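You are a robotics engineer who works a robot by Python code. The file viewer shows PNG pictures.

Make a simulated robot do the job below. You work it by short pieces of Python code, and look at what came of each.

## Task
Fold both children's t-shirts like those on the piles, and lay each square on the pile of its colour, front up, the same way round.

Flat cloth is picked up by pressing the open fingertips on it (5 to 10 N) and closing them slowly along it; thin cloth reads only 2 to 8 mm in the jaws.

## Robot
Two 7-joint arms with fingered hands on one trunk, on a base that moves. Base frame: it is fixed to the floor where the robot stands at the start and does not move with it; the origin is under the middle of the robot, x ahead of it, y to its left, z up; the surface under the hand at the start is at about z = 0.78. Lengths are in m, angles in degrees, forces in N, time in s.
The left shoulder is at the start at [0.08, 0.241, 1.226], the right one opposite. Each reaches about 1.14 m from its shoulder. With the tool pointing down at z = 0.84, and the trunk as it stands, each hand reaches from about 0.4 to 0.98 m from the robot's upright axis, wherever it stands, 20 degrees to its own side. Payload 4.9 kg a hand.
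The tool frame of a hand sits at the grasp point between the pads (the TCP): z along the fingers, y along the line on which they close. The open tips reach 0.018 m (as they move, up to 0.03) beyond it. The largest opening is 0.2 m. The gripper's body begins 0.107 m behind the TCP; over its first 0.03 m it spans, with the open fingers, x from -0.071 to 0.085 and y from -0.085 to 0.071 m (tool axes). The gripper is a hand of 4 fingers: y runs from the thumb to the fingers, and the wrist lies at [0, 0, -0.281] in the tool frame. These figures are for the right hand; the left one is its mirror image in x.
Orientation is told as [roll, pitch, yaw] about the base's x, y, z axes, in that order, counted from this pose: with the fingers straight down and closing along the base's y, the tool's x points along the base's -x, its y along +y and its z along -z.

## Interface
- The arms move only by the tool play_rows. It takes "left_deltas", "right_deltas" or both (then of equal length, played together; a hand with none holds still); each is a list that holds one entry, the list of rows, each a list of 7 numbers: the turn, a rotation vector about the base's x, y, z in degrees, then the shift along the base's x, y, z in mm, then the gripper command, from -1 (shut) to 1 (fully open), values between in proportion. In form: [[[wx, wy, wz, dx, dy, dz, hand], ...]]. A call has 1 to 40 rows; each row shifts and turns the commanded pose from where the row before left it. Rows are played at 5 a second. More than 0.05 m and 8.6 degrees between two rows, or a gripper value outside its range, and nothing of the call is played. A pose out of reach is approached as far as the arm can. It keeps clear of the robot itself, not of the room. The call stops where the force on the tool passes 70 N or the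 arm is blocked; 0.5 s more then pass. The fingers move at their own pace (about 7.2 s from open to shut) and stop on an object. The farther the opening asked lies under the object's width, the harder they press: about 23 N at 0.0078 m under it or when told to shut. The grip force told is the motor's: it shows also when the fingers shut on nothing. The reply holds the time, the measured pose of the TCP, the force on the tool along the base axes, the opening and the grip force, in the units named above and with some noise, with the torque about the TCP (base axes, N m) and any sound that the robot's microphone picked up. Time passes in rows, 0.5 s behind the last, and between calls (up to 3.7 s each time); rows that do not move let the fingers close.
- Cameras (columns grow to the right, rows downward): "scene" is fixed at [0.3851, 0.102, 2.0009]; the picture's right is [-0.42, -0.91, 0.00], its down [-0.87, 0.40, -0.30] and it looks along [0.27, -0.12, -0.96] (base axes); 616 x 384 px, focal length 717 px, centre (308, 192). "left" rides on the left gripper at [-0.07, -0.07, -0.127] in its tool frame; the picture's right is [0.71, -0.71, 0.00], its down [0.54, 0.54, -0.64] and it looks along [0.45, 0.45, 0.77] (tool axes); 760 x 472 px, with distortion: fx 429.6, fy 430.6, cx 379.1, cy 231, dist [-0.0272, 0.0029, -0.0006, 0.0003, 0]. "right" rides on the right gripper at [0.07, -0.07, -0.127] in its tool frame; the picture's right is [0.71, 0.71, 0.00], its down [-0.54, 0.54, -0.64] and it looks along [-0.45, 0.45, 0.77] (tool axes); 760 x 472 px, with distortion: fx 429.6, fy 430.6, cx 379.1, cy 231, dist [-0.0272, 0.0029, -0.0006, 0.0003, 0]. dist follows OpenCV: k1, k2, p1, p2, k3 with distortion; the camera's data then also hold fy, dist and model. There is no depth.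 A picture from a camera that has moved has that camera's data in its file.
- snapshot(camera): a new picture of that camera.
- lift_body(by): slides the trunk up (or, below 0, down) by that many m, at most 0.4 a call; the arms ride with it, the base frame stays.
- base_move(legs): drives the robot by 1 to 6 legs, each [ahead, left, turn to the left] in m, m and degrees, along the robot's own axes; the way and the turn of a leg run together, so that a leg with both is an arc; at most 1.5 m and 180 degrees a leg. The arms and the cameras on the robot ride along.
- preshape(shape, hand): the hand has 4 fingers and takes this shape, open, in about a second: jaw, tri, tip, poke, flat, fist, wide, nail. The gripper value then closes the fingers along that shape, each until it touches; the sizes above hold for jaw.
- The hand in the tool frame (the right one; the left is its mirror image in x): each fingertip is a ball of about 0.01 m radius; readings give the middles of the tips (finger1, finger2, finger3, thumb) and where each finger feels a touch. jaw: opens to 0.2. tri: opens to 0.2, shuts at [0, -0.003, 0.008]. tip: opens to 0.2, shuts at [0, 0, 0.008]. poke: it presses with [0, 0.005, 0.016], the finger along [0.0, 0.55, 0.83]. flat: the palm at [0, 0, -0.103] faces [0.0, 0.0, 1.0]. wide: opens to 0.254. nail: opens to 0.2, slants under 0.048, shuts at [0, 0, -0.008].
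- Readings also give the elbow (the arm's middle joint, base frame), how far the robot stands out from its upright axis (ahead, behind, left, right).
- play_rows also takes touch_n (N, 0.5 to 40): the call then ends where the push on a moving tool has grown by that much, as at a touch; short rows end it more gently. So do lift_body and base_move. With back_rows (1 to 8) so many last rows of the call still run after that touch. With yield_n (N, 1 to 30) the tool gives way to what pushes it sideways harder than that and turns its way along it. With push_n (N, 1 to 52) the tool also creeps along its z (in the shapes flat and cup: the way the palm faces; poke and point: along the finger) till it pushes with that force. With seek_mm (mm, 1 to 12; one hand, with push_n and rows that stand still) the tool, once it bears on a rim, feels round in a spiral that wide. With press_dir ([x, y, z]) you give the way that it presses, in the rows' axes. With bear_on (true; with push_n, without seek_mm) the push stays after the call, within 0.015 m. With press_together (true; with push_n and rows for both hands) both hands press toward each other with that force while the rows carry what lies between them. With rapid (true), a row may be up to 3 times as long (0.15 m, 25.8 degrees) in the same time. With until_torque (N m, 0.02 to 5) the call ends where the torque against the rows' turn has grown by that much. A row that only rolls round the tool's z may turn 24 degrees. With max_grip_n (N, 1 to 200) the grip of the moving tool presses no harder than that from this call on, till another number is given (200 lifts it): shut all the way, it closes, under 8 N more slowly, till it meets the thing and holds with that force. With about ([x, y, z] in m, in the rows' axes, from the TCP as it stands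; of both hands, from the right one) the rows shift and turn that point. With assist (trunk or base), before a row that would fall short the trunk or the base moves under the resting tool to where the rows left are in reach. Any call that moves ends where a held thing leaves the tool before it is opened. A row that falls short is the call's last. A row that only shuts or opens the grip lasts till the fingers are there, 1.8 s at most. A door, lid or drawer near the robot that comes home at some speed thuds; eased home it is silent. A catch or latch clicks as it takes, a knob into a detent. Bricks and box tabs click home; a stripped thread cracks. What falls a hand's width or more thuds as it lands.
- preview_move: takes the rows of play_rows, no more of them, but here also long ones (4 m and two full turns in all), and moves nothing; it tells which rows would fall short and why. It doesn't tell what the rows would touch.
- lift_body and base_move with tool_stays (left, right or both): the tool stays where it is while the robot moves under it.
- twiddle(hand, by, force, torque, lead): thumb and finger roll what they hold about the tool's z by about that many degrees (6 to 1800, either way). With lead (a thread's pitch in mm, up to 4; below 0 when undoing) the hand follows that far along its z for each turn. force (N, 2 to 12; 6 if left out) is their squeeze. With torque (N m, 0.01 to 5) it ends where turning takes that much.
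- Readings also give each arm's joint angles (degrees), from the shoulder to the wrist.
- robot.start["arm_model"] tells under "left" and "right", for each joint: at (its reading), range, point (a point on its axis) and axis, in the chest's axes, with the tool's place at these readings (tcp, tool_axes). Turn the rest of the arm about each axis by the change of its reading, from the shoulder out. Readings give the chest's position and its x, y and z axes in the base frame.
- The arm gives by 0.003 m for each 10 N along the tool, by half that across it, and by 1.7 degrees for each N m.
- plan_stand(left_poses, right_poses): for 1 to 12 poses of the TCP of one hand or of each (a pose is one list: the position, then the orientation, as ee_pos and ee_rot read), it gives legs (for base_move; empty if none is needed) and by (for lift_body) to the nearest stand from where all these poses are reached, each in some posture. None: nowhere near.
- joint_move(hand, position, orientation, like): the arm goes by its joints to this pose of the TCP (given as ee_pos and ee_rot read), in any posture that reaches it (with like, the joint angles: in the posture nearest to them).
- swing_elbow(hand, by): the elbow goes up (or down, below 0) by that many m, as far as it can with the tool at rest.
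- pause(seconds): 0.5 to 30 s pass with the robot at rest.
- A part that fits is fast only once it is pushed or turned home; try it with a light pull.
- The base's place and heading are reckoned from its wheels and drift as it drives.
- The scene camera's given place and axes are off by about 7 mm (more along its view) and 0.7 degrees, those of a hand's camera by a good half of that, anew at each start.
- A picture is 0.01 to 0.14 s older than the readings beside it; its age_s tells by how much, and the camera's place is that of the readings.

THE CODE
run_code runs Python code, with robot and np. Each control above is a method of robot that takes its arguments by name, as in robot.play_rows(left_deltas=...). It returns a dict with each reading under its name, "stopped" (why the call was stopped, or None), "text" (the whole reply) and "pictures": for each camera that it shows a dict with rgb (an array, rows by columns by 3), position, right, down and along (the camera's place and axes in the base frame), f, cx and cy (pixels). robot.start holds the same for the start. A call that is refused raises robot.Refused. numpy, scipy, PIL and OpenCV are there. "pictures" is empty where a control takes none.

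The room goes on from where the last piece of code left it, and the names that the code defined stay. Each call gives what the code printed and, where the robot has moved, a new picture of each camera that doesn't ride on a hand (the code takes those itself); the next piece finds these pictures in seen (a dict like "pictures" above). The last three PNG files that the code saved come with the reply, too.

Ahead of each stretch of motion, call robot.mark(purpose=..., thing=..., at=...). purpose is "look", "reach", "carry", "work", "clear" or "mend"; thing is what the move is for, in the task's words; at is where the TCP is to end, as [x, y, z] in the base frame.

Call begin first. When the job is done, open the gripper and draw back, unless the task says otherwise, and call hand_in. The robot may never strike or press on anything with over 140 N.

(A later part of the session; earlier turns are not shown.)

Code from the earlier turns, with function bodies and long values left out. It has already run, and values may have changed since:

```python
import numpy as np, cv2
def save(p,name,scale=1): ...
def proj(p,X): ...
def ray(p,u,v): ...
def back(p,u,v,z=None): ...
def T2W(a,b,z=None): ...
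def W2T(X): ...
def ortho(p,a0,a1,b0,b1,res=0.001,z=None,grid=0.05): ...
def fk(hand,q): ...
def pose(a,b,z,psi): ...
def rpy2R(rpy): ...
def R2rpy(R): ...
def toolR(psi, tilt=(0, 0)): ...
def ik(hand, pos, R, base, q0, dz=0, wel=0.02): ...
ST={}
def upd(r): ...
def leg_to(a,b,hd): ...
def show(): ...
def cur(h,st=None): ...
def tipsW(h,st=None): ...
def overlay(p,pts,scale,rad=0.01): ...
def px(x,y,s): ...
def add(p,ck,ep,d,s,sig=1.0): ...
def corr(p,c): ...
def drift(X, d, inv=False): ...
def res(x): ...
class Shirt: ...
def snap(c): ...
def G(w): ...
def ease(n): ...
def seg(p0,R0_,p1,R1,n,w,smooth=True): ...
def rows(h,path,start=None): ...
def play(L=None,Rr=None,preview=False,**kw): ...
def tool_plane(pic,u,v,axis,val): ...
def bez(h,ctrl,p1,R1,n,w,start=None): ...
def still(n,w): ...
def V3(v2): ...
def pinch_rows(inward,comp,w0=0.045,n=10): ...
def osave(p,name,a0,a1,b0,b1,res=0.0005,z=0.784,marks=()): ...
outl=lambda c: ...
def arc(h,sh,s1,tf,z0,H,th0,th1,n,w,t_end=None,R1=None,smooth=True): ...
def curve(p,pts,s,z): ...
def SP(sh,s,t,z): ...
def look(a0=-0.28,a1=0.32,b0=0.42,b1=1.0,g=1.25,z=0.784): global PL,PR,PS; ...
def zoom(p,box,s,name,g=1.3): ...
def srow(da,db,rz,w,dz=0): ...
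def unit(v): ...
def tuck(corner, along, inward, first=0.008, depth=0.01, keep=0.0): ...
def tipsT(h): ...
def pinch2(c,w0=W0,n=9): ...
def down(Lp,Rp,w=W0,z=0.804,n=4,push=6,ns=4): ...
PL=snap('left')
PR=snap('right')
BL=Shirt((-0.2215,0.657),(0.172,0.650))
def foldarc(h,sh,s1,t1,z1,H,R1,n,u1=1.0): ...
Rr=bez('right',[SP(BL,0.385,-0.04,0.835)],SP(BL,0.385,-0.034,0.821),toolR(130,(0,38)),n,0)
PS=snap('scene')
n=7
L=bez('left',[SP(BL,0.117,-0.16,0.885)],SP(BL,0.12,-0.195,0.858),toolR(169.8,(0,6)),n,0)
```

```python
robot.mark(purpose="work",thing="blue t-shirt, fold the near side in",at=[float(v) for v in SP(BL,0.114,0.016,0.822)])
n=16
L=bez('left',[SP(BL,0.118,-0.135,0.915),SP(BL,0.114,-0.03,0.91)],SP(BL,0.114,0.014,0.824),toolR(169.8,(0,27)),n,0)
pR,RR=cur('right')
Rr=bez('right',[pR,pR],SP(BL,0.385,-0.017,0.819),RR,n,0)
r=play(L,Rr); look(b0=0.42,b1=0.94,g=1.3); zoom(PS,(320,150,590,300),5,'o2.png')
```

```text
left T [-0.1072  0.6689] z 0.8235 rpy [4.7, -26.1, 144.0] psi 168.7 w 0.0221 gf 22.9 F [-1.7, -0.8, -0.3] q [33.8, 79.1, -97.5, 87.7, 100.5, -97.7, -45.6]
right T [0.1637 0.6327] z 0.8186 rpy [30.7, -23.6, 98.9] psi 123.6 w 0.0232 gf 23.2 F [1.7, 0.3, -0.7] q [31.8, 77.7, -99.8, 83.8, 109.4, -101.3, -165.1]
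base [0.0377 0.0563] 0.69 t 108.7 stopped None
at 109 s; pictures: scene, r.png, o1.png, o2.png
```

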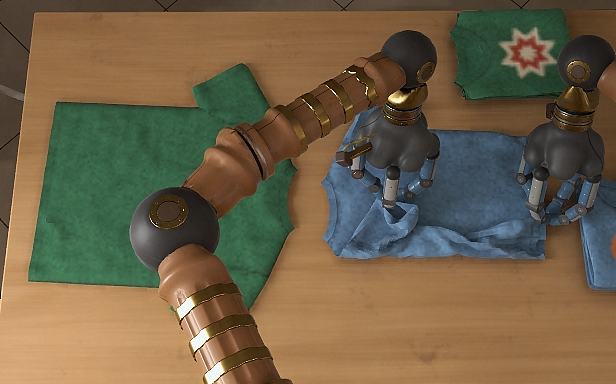

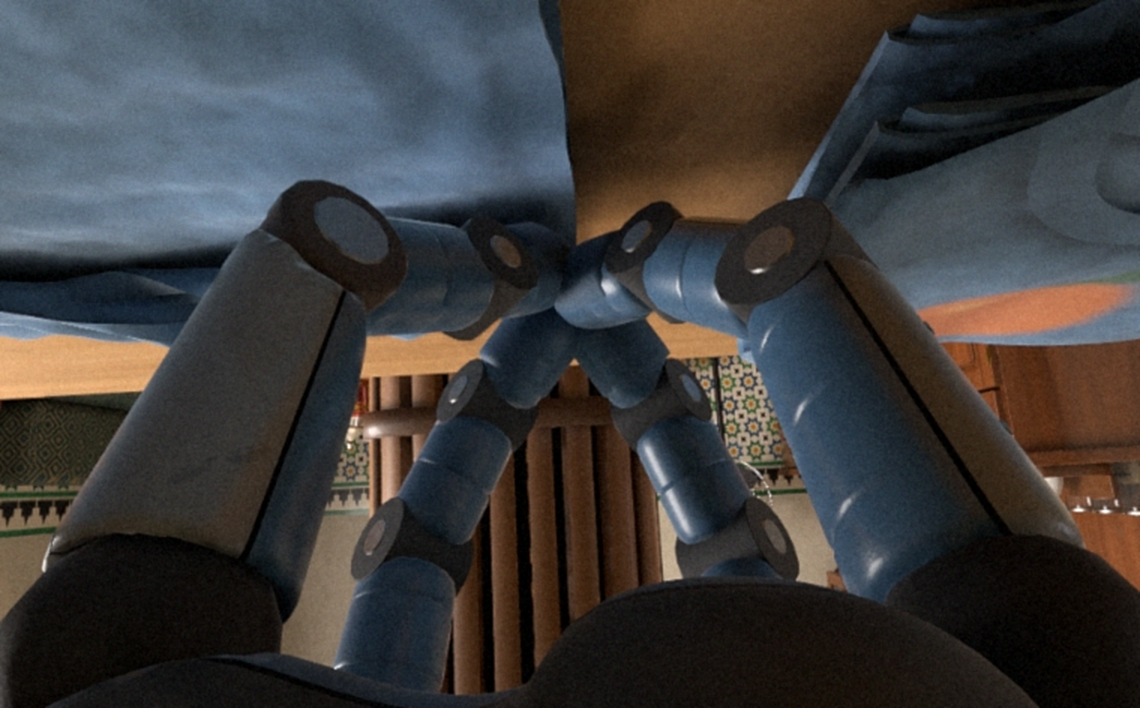

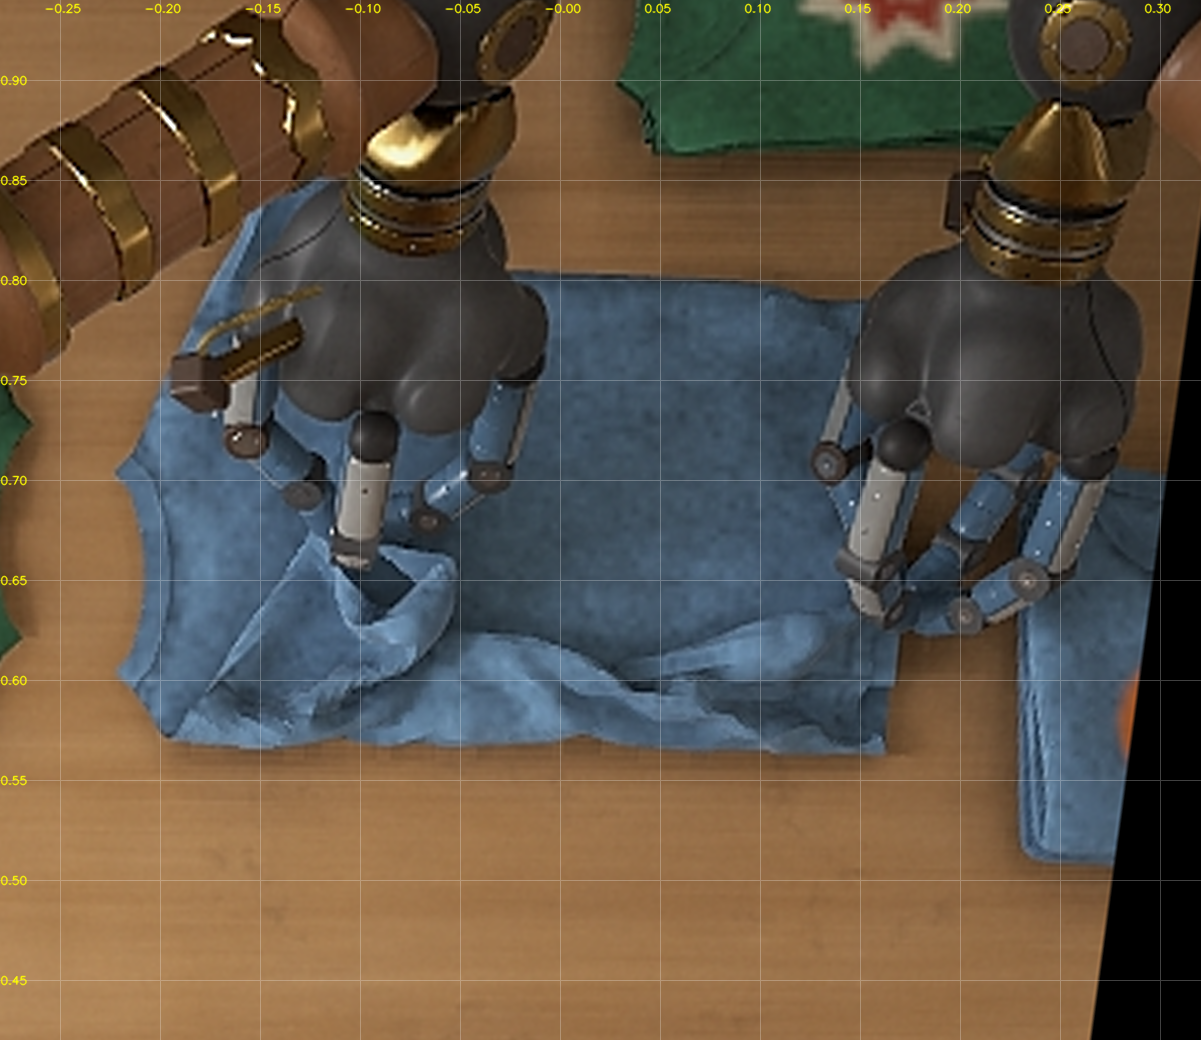

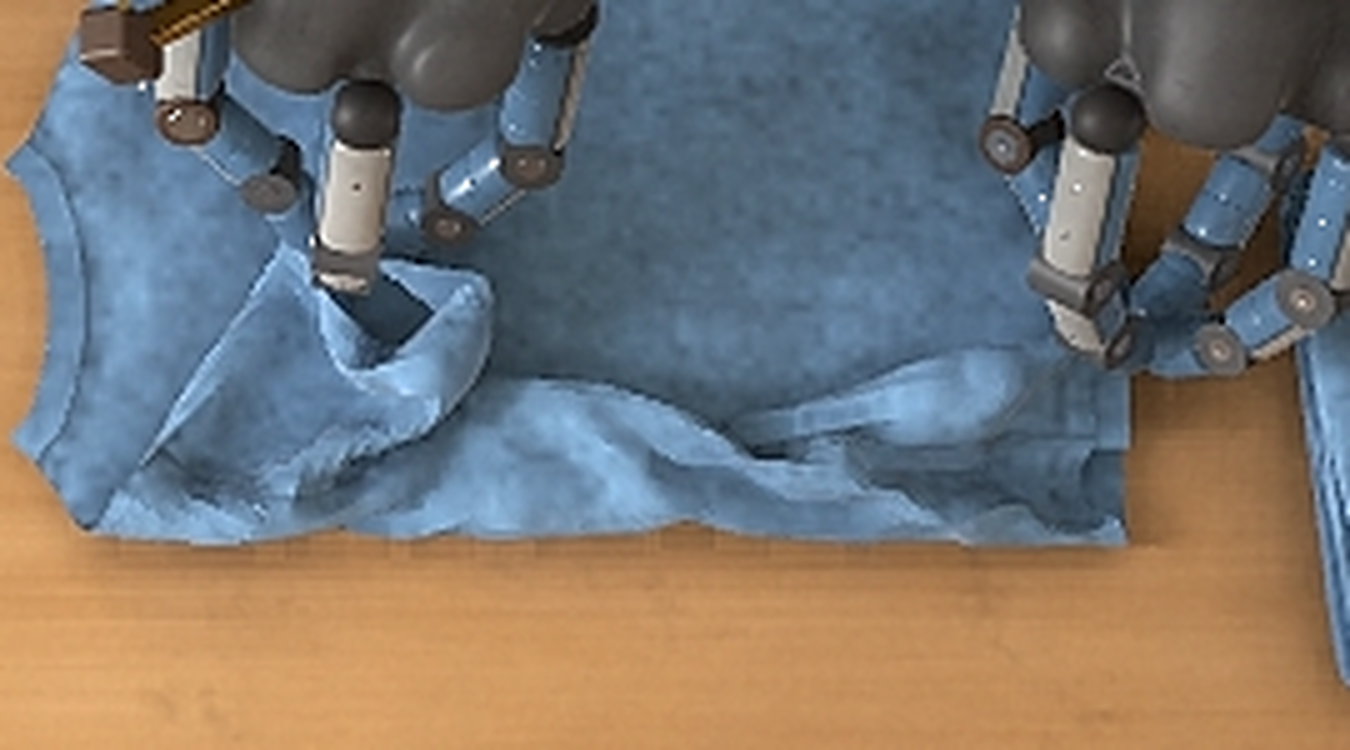

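```python
pL,RL=cur('left'); pR,RR=cur('right')
l1=SP(BL,0.116,0.027,0.819); r1=SP(BL,0.386,-0.010,0.818)
L=seg(pL,RL,l1,RL,3,0); Rr=seg(pR,RR,r1,RR,3,0)
r=play(L,Rr)
robot.mark(purpose="clear",thing="blue t-shirt",at=[float(v) for v in r1+V3([0,0.05])+[0,0,0.04]])
ws=[0.028,0.036,0.036]
L=seg(*cur('left'),l1+V3([0,0.004]),RL,3,ws,False)+bez('left',[l1+V3([0,0.035])+[0,0,0.005]],l1+V3([0,0.06])+[0,0,0.05],toolR(160,(0,18)),7,0.04,start=(l1+V3([0,0.004]),RL))
Rr=seg(*cur('right'),r1+V3([0,0.004]),RR,3,ws,False)+bez('right',[r1+V3([0,0.035])+[0,0,0.005]],r1+V3([-0.005,0.06])+[0,0,0.05],toolR(130,(0,20)),7,0.04,start=(r1+V3([0,0.004]),RR))
r=play(L,Rr); look(b0=0.42,b1=0.94,g=1.3); zoom(PS,(320,150,590,300),5,'o2.png')
```

```text
left T [-0.1049  0.6823] z 0.8189 rpy [4.7, -26.2, 144.0] psi 168.7 w 0.0221 gf 23.6 F [-1.5, 0.6, -0.3] q [32.4, 78.7, -97.2, 84.6, 100.2, -98.0, -47.2]
right T [0.1636 0.6409] z 0.8184 rpy [30.7, -23.6, 98.9] psi 123.6 w 0.0232 gf 23.4 F [1.7, -0.1, -2.4] q [31.1, 77.7, -99.4, 82.1, 109.3, -101.8, -166.1]
base [0.0377 0.0563] 0.69 t 109.8 stopped None
left T [-0.1051  0.7424] z 0.8695 rpy [6.6, -16.8, 134.2] psi 158.9 w 0.0395 gf 0.0 F [-2.0, 1.1, -2.3] q [31.4, 82.8, -93.1, 82.8, 97.3, -96.9, -58.7]
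right T [0.1594 0.7003] z 0.8677 rpy [16.0, -12.6, 103.6] psi 128.3 w 0.0403 gf 0.1 F [0.7, 1.1, -0.6] q [32.8, 84.8, -96.5, 89.6, 101.4, -94.6, -162.3]
base [0.0377 0.0563] 0.69 t 112.2 stopped None
at 112 s; pictures: scene, r.png, o1.png, o2.png
```

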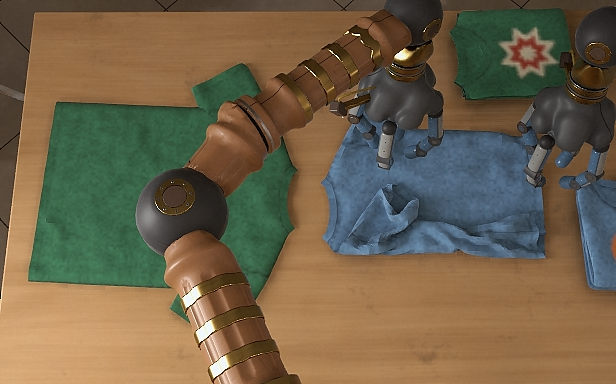

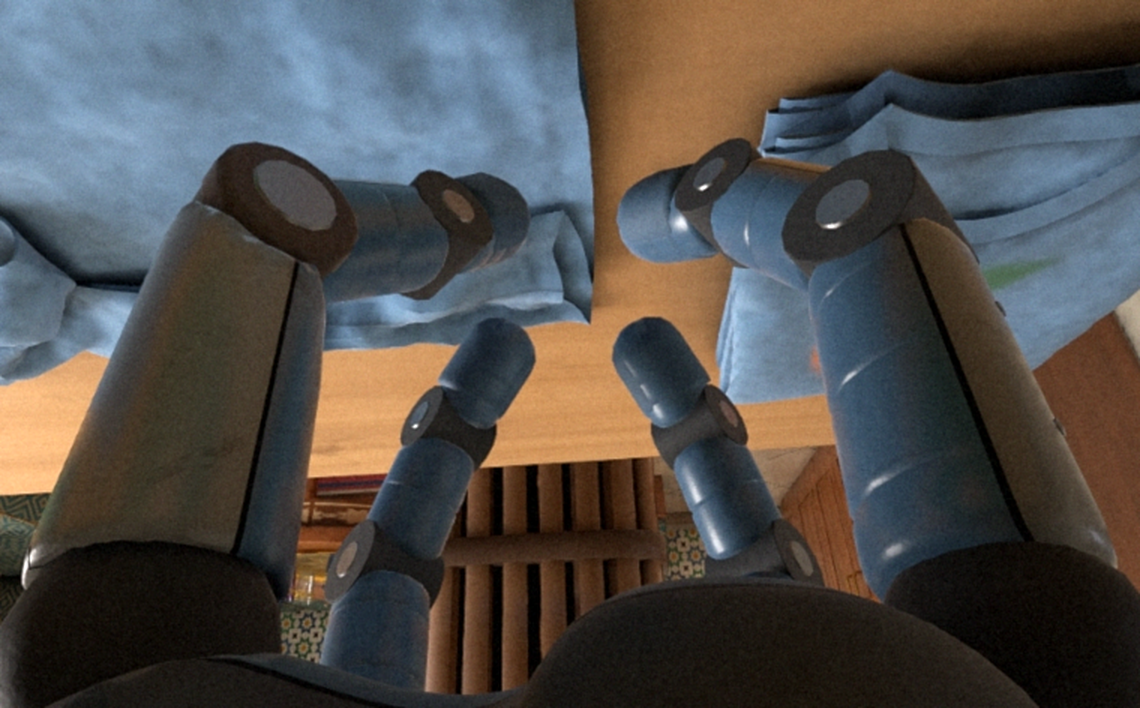

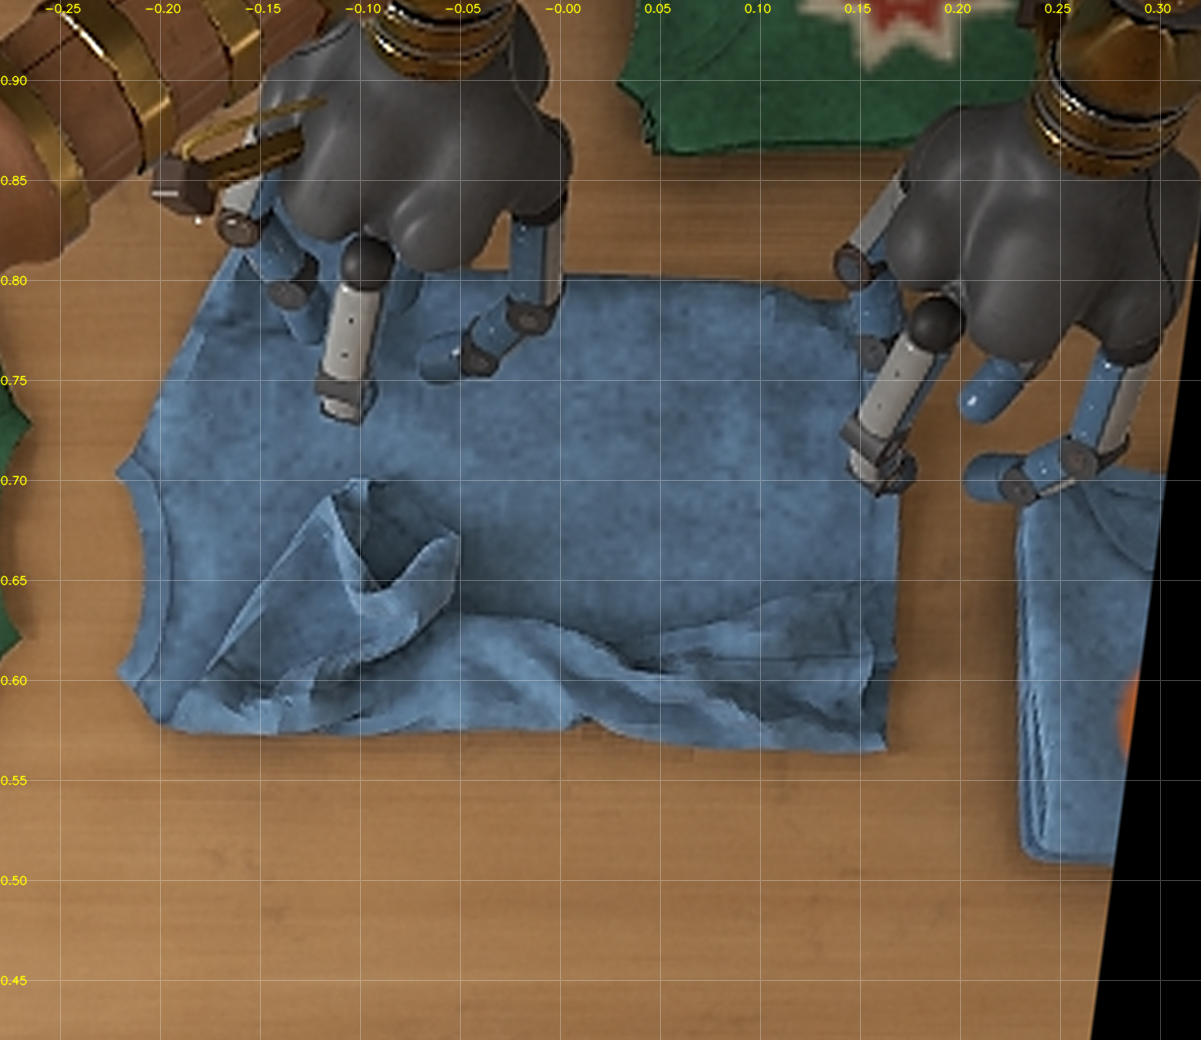

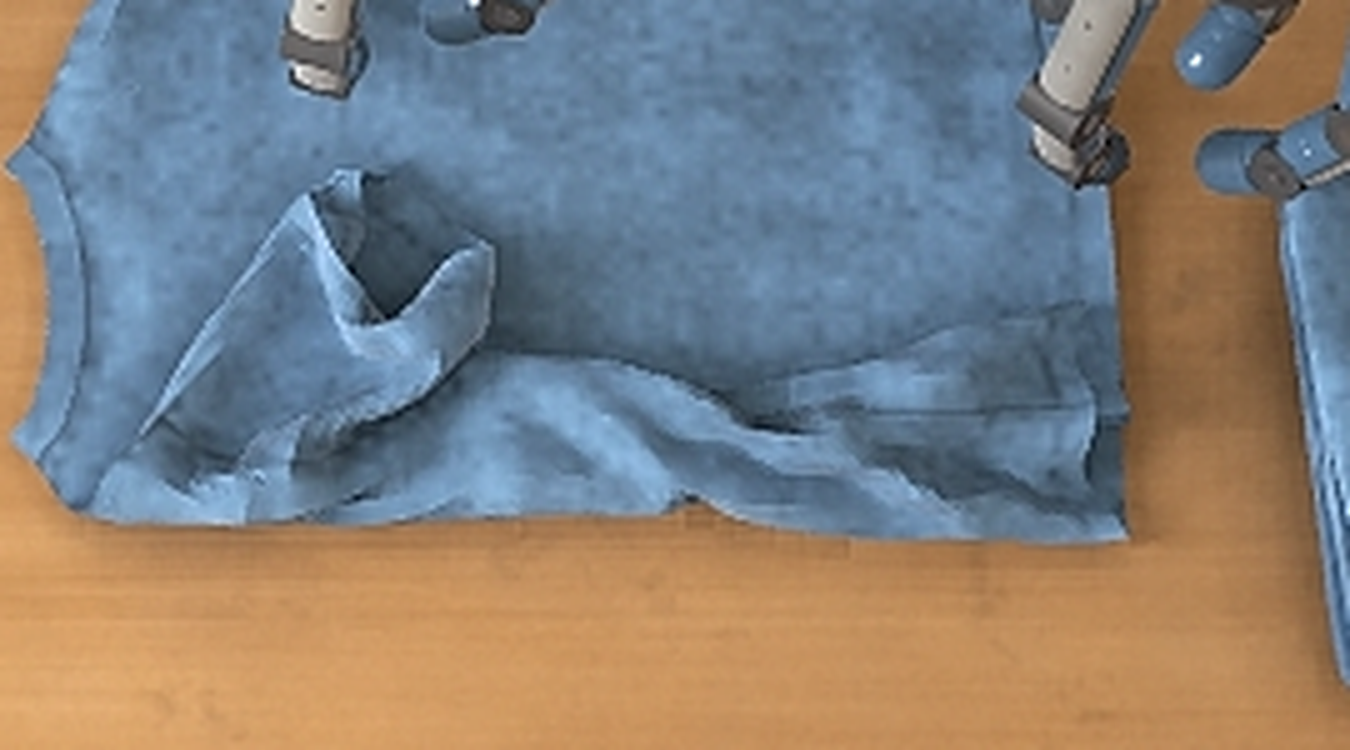

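```python
W0=0.043; D0=(W0/2+0.01)/np.sqrt(2)
sL,cL,aL=tuck((-0.115,0.887),(0.84,-0.54),(0,-1),first=0.009,depth=0.011); sR,cR,aR=tuck((0.158,0.790),(0.11,-1),(-1,0),first=0.009,depth=0.011,keep=-0.4)
print(sL,cL,aL,sR,cR,aR)
robot.mark(purpose="reach",thing="blue t-shirt, far cuff and hem corner",at=[float(v) for v in T2W(*sR,0.80)])
n=10
L=bez('left',[T2W(*sL,0.87)],T2W(*sL,0.832),toolR(192,(-1.5,-2.5)),n,W0)
Rr=bez('right',[T2W(*sR,0.87)],T2W(*sR,0.832),toolR(139,(-3,0)),n,W0)
play(L,Rr,preview=True)
r=play(L,Rr)
def hover_pics(boxL,boxR,res=0.0002):
    global PL,PR,PS
    PL=snap('left'); PR=snap('right'); PS=snap('scene')
    for p,h,bx,nm,g in [(PL,'left',boxL,'l.png',1.3),(PR,'right',boxR,'r.png',1.7)]:
        q=dict(p); q['rgb']=np.clip(p['rgb']*g,0,255); osave(q,nm,bx[0]-0.09,bx[0]+0.09,bx[1]-0.08,bx[1]+0.08,res,z=0.785,marks=tipsT(h))
    print('tips L',np.round(tipsT('left'),4).tolist(),'R',np.round(tipsT('right'),4).tolist())
hover_pics(sL,sR)
```

```text
[-0.0826  0.8796] [-0.0083 -0.0128] -32.7352262721076 [0.1726 0.7601] [-0.0159  0.0044] -83.72270151040246
every row is in reach
left fingertips at the last pose, as now bent (base frame): [[0.804, -0.286, 0.823], [0.827, -0.322, 0.825], [0.863, -0.299, 0.825], [0.84, -0.264, 0.823]]
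right fingertips at the last pose, as now bent (base frame): [[0.63, -0.502, 0.825], [0.591, -0.488, 0.825], [0.606, -0.448, 0.823], [0.645, -0.463, 0.823]]
left T [-0.082   0.8797] z 0.8313 rpy [2.0, 2.0, 167.1] psi 191.8 w 0.0431 gf 0.1 F [-1.3, -1.0, -0.8] q [25.6, 82.1, -94.4, 72.1, 83.1, -80.3, -31.7]
right T [0.173  0.7604] z 0.8322 rpy [1.9, 1.8, 114.2] psi 138.9 w 0.0434 gf 0.0 F [1.4, 0.8, -0.5] q [35.4, 85.4, -100.1, 96.4, 82.5, -82.8, -166.0]
base [0.0377 0.0563] 0.69 t 115.1 stopped None
tips L [[-0.0756, 0.8489], [-0.0511, 0.8869], [-0.0887, 0.9111], [-0.1117, 0.8736]] R [[0.1939, 0.7836], [0.1972, 0.7402], [0.1533, 0.7373], [0.1504, 0.7812]]
at 115 s; pictures: scene, l.png, r.png
```

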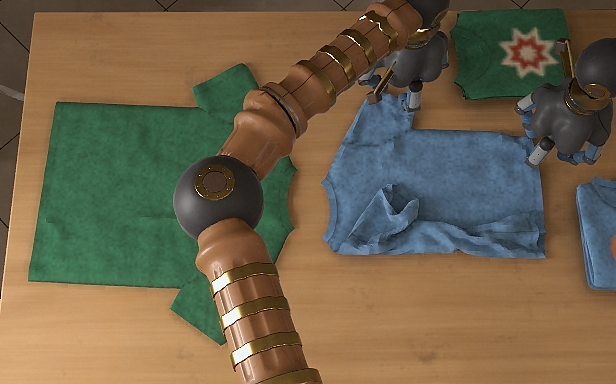

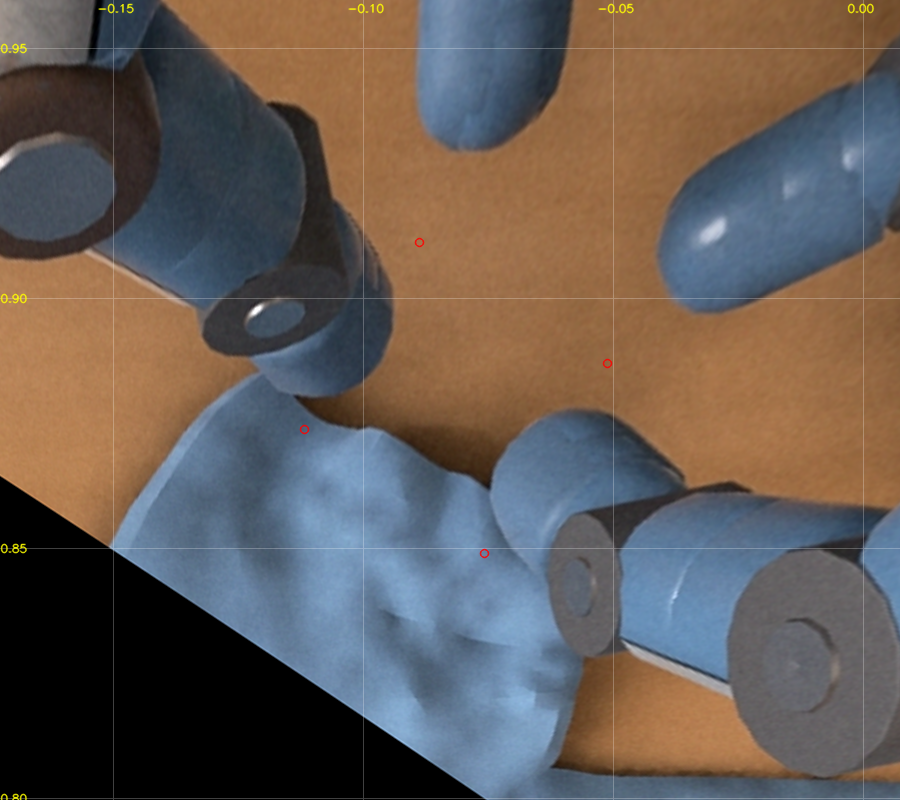

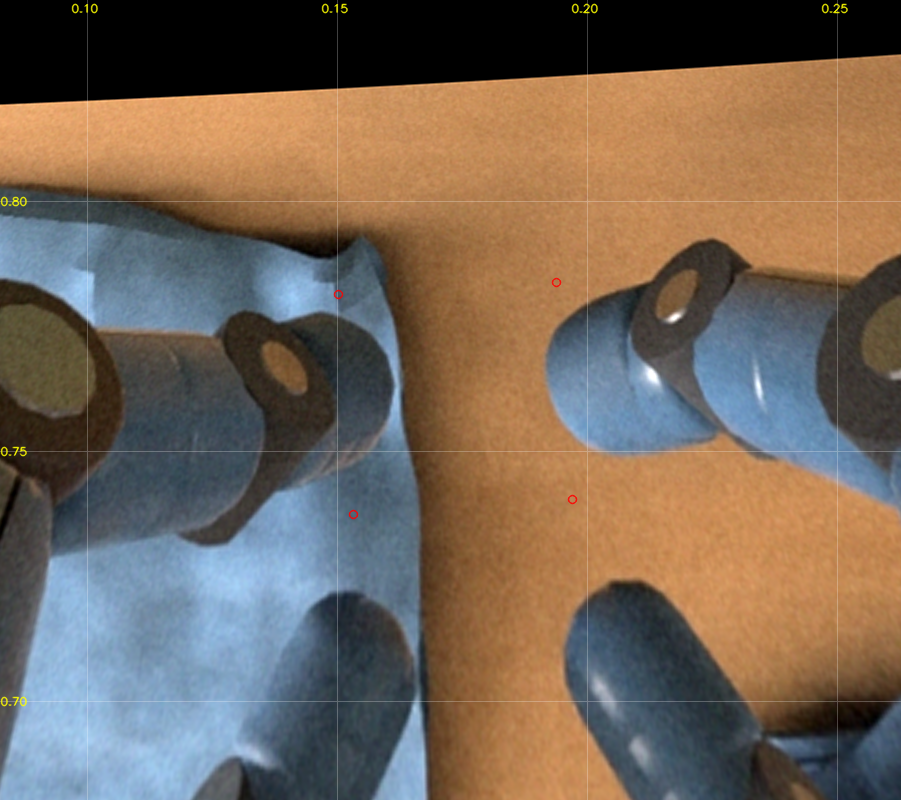

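```python
sL=np.array([-0.089,0.8765]); sR=np.array([0.1725,0.7612])
down(sL,sR,w=0.0445,z=0.805,n=4)
robot.mark(purpose="work",thing="blue t-shirt, pinch far cuff and hem corner",at=[float(v) for v in T2W(*(sR+cR),0.795)])
r=upd(robot.play_rows(left_deltas=[still(4,0.0445)+pinch2(cL,0.043,8)],right_deltas=[still(4,0.0445)+pinch2(cR,0.043,8)],push_n=7)); show()
print(ST['left_fingertips'],ST['right_fingertips'])
look(b0=0.42,b1=0.94,g=1.4)
```

```text
left T [-0.0894  0.8758] z 0.8054 rpy [2.0, 2.0, 167.0] psi 191.7 w 0.0442 gf 0.1 F [-3.4, -0.1, 1.3] q [26.2, 81.0, -96.4, 72.1, 82.6, -78.2, -31.9]
right T [0.1723 0.7606] z 0.8043 rpy [1.9, 1.8, 114.2] psi 138.9 w 0.044 gf 0.0 F [0.7, -0.1, -0.3] q [35.0, 83.5, -101.6, 95.2, 80.6, -81.4, -166.3]
base [0.0377 0.0563] 0.69 t 116.3 stopped None
left T [-0.0976  0.8645] z 0.7951 rpy [1.9, 2.2, 167.0] psi 191.7 w 0.0244 gf 23.6 F [-0.4, -4.2, 8.4] q [27.9, 80.0, -96.8, 74.4, 81.2, -77.8, -31.1]
right T [0.1574 0.7661] z 0.7954 rpy [1.6, 1.9, 114.2] psi 138.9 w 0.0258 gf 22.8 F [-1.0, -0.9, 9.1] q [33.0, 82.3, -101.6, 93.0, 79.8, -81.1, -166.2]
base [0.0377 0.0563] 0.69 t 120.0 stopped None
[[-0.0086, 0.0, 0.0005], [0.0, 0.0109, 0.0016], [0.0082, -0.0003, 0.0006], [0.0004, -0.0124, 0.0019]] [[0.0078, -0.0013, -0.0004], [0.0004, 0.0107, 0.0011], [-0.0109, 0.0024, 0.0012], [-0.0001, -0.0134, 0.0035]]
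at 120 s; pictures: scene, l.png, r.png, o1.png
```

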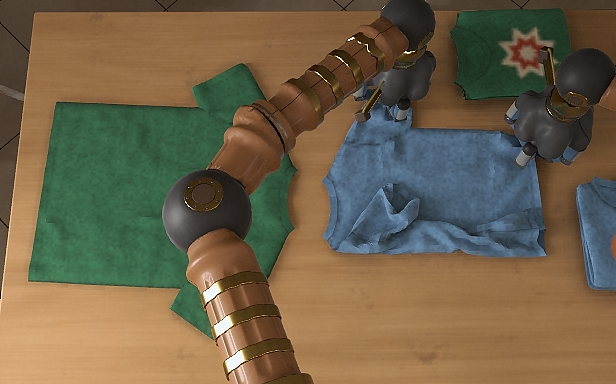

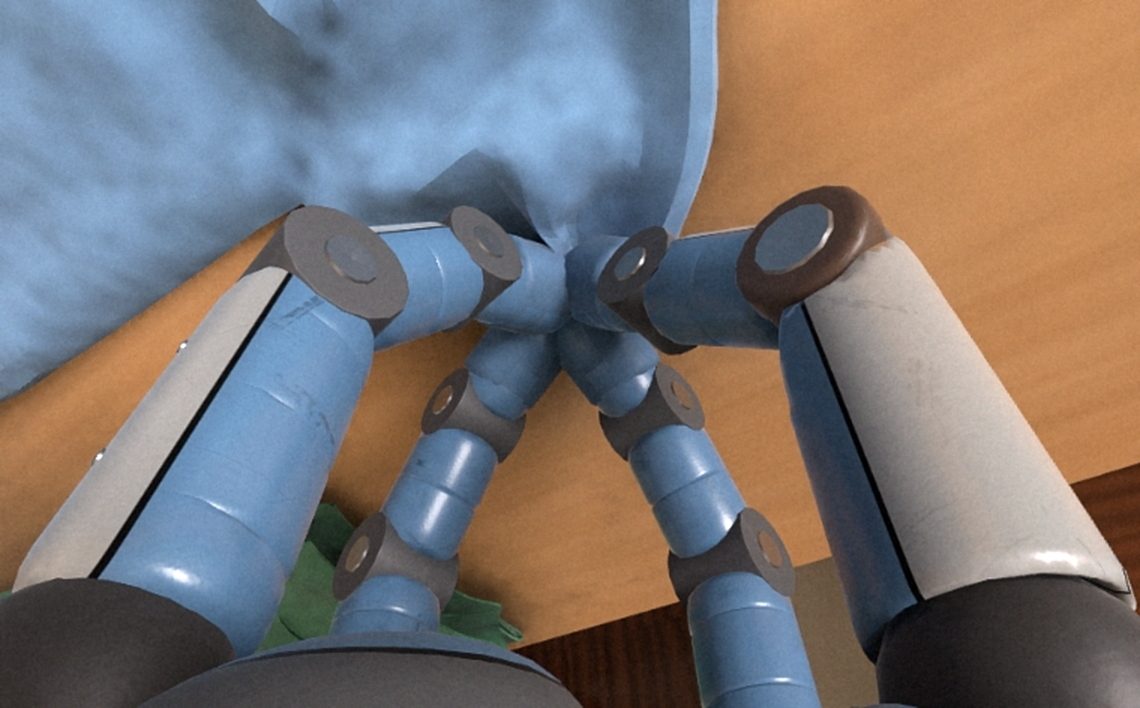

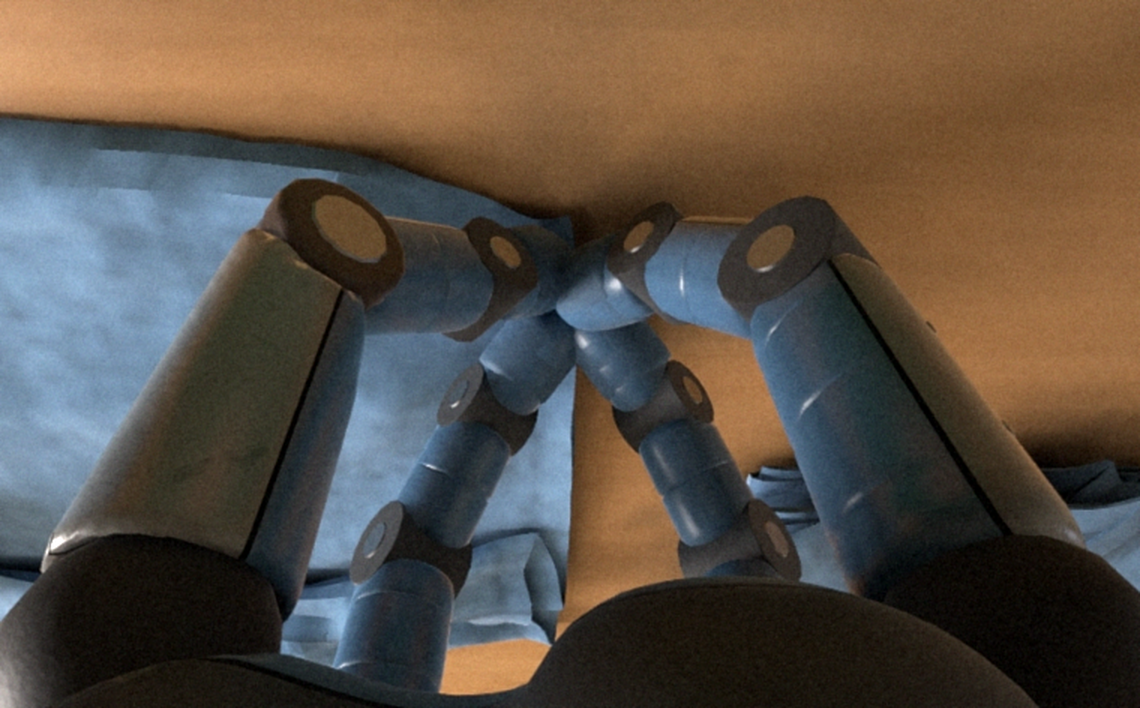

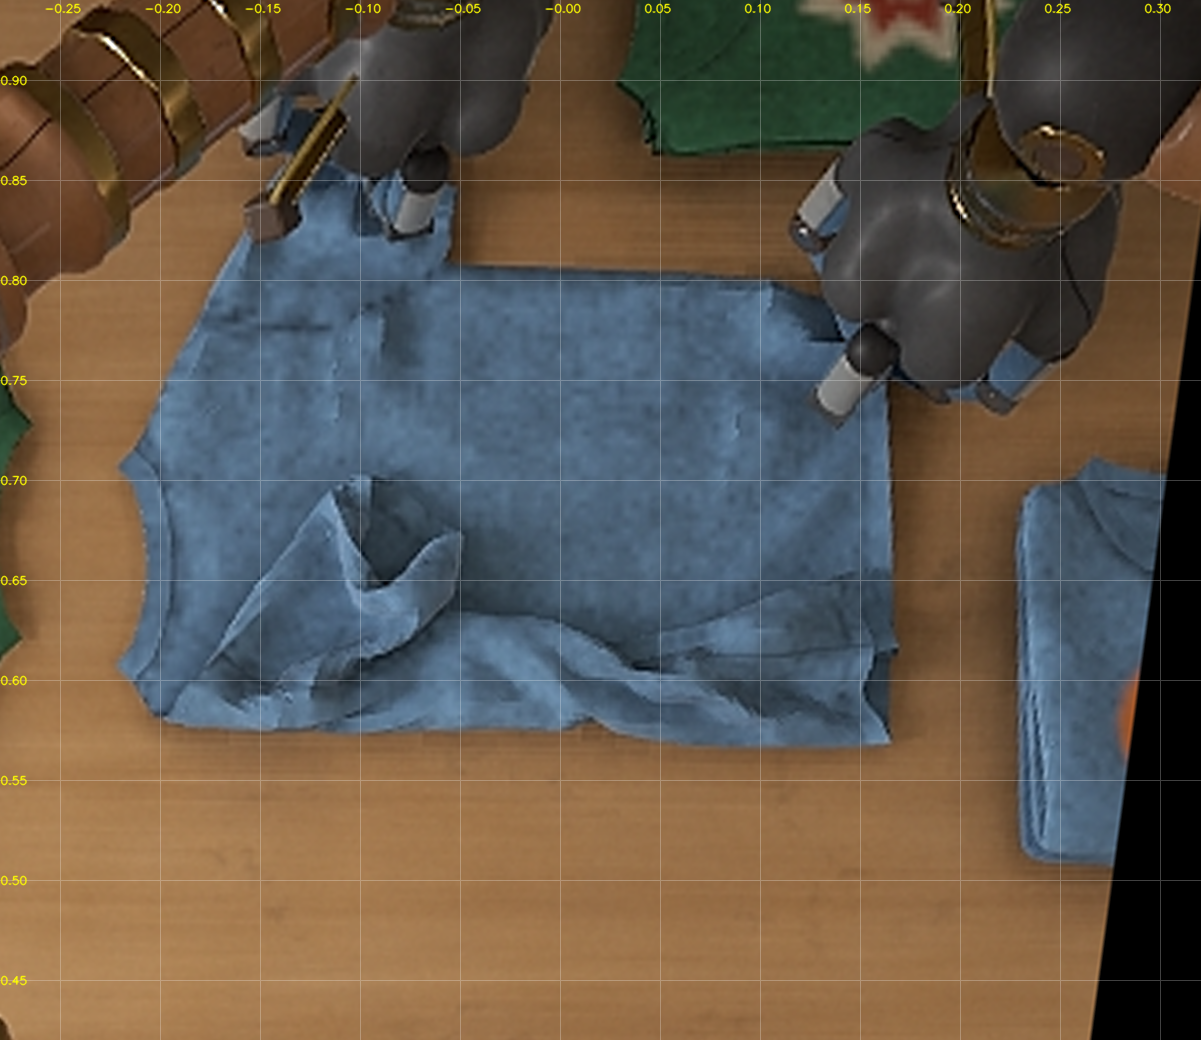

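```python
BL=Shirt((-0.2205,0.658),(0.168,0.653))
for h in ['left','right']: print(BL.st(W2T(cur(h)[0])))
robot.mark(purpose="work",thing="blue t-shirt, fold the far side in",at=[float(v) for v in SP(BL,0.114,-0.012,0.835)])
n=24
pL,RL=cur('left'); pR,RR=cur('right')
L=bez('left',[SP(BL,0.12,0.212,0.85),SP(BL,0.117,0.14,0.925),SP(BL,0.114,0.035,0.905)],SP(BL,0.114,0.002,0.836),toolR(192,(0,-25)),n,0)
Rr=bez('right',[SP(BL,0.378,0.114,0.83),SP(BL,0.384,0.085,0.855),SP(BL,0.385,0.04,0.845)],SP(BL,0.385,0.026,0.822),toolR(137,(0,-35)),n,0)
play(L,Rr,preview=True)
r=play(L,Rr); look(b0=0.42,b1=0.94,g=1.4)
```

```text
[0.1202 0.208 ]
[0.3765 0.1129]
every row is in reach
left fingertips at the last pose, as now bent (base frame): [[0.634, -0.177, 0.826], [0.64, -0.189, 0.83], [0.649, -0.18, 0.833], [0.646, -0.167, 0.828]]
right fingertips at the last pose, as now bent (base frame): [[0.55, -0.439, 0.821], [0.539, -0.438, 0.813], [0.544, -0.425, 0.812], [0.56, -0.428, 0.821]]
left T [-0.0999  0.8375] z 0.8512 rpy [3.2, 9.1, 167.6] psi 192.3 w 0.0126 gf 0.1 F [-1.9, 0.6, -1.9] q [34.5, 83.9, -96.3, 90.5, 76.2, -77.2, -20.7]
right T [0.1597 0.7543] z 0.8236 rpy [-6.0, 9.5, 113.3] psi 138.0 w 0.0232 gf 22.8 F [2.0, 1.5, 0.4] q [37.9, 84.4, -102.0, 106.0, 69.6, -78.4, -156.2]
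base [0.0377 0.0563] 0.69 t 122.0 stopped stopped in row 8 (left hand): the held thing left the tool; the commanded pose is now the measured one
at 122 s; pictures: scene, l.png, r.png, o1.png
```

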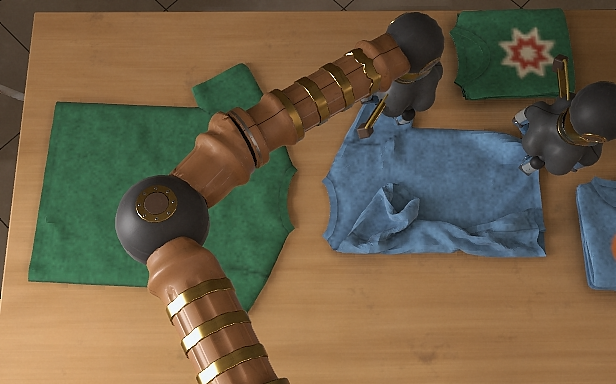

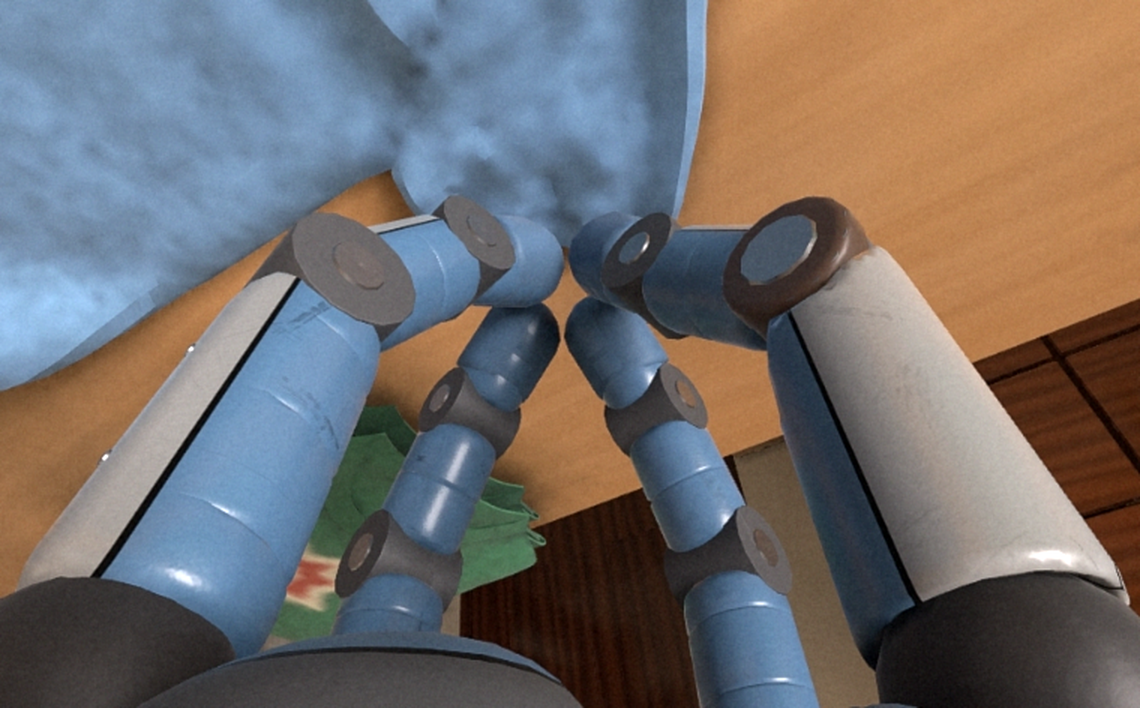

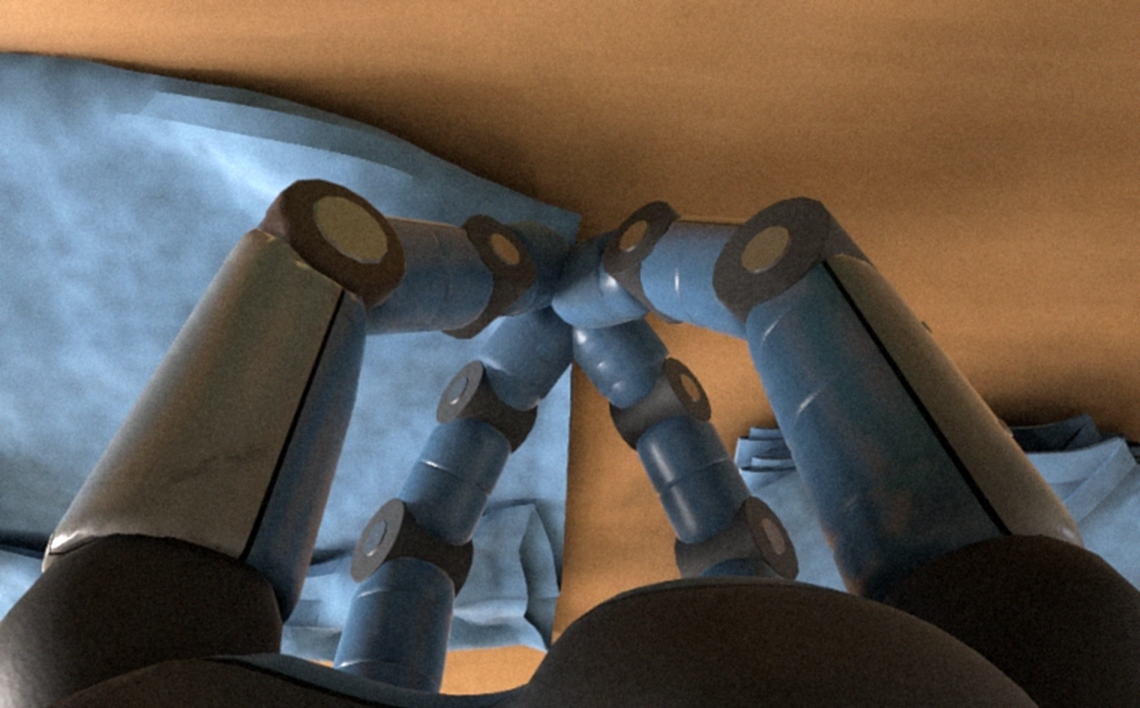

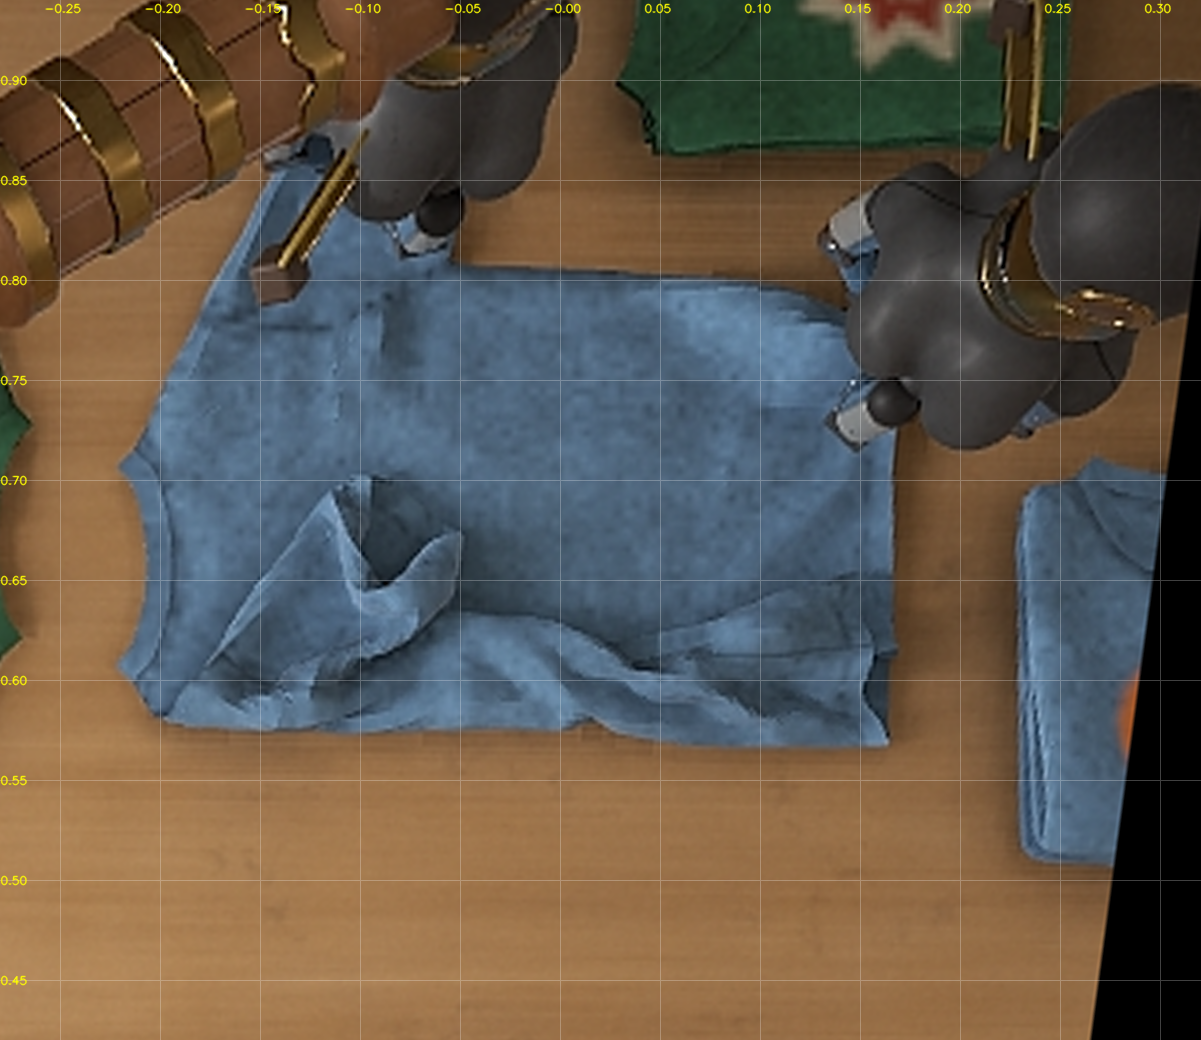

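```python
W0=0.052; D0=(W0/2+0.01)/np.sqrt(2)
sL,cL,aL=tuck((-0.119,0.884),(0.84,-0.54),(0,-1),first=0.008,depth=0.015); print(sL,cL)
robot.mark(purpose="mend",thing="blue t-shirt, pinch the far cuff again",at=[float(v) for v in T2W(*(sL+cL),0.795)])
r=play(bez('left',[T2W(*sL,0.85)],T2W(*sL,0.826),toolR(192,(-1.0,-1.7)),6,0.0535),None)
hover_pics(sL,sR)
```

```text
[-0.0852  0.8747] [-0.01   -0.0155]
left T [-0.0849  0.8748] z 0.8256 rpy [1.4, 1.4, 167.3] psi 192.0 w 0.0524 gf 0.0 F [-2.0, 1.4, 1.7] q [25.7, 81.5, -94.3, 72.2, 82.7, -81.0, -31.4]
right T [0.1595 0.7545] z 0.8236 rpy [-5.9, 9.5, 113.4] psi 138.1 w 0.0232 gf 22.9 F [2.1, 1.8, 0.7] q [37.8, 84.4, -102.0, 106.0, 69.7, -78.5, -156.2]
base [0.0377 0.0563] 0.69 t 124.1 stopped None
tips L [[-0.077, 0.8404], [-0.0497, 0.8822], [-0.0924, 0.9121], [-0.1201, 0.8671]] R [[0.1625, 0.7611], [0.1674, 0.7485], [0.1535, 0.7465], [0.1499, 0.7638]]
at 125 s; pictures: scene, l.png, r.png
```

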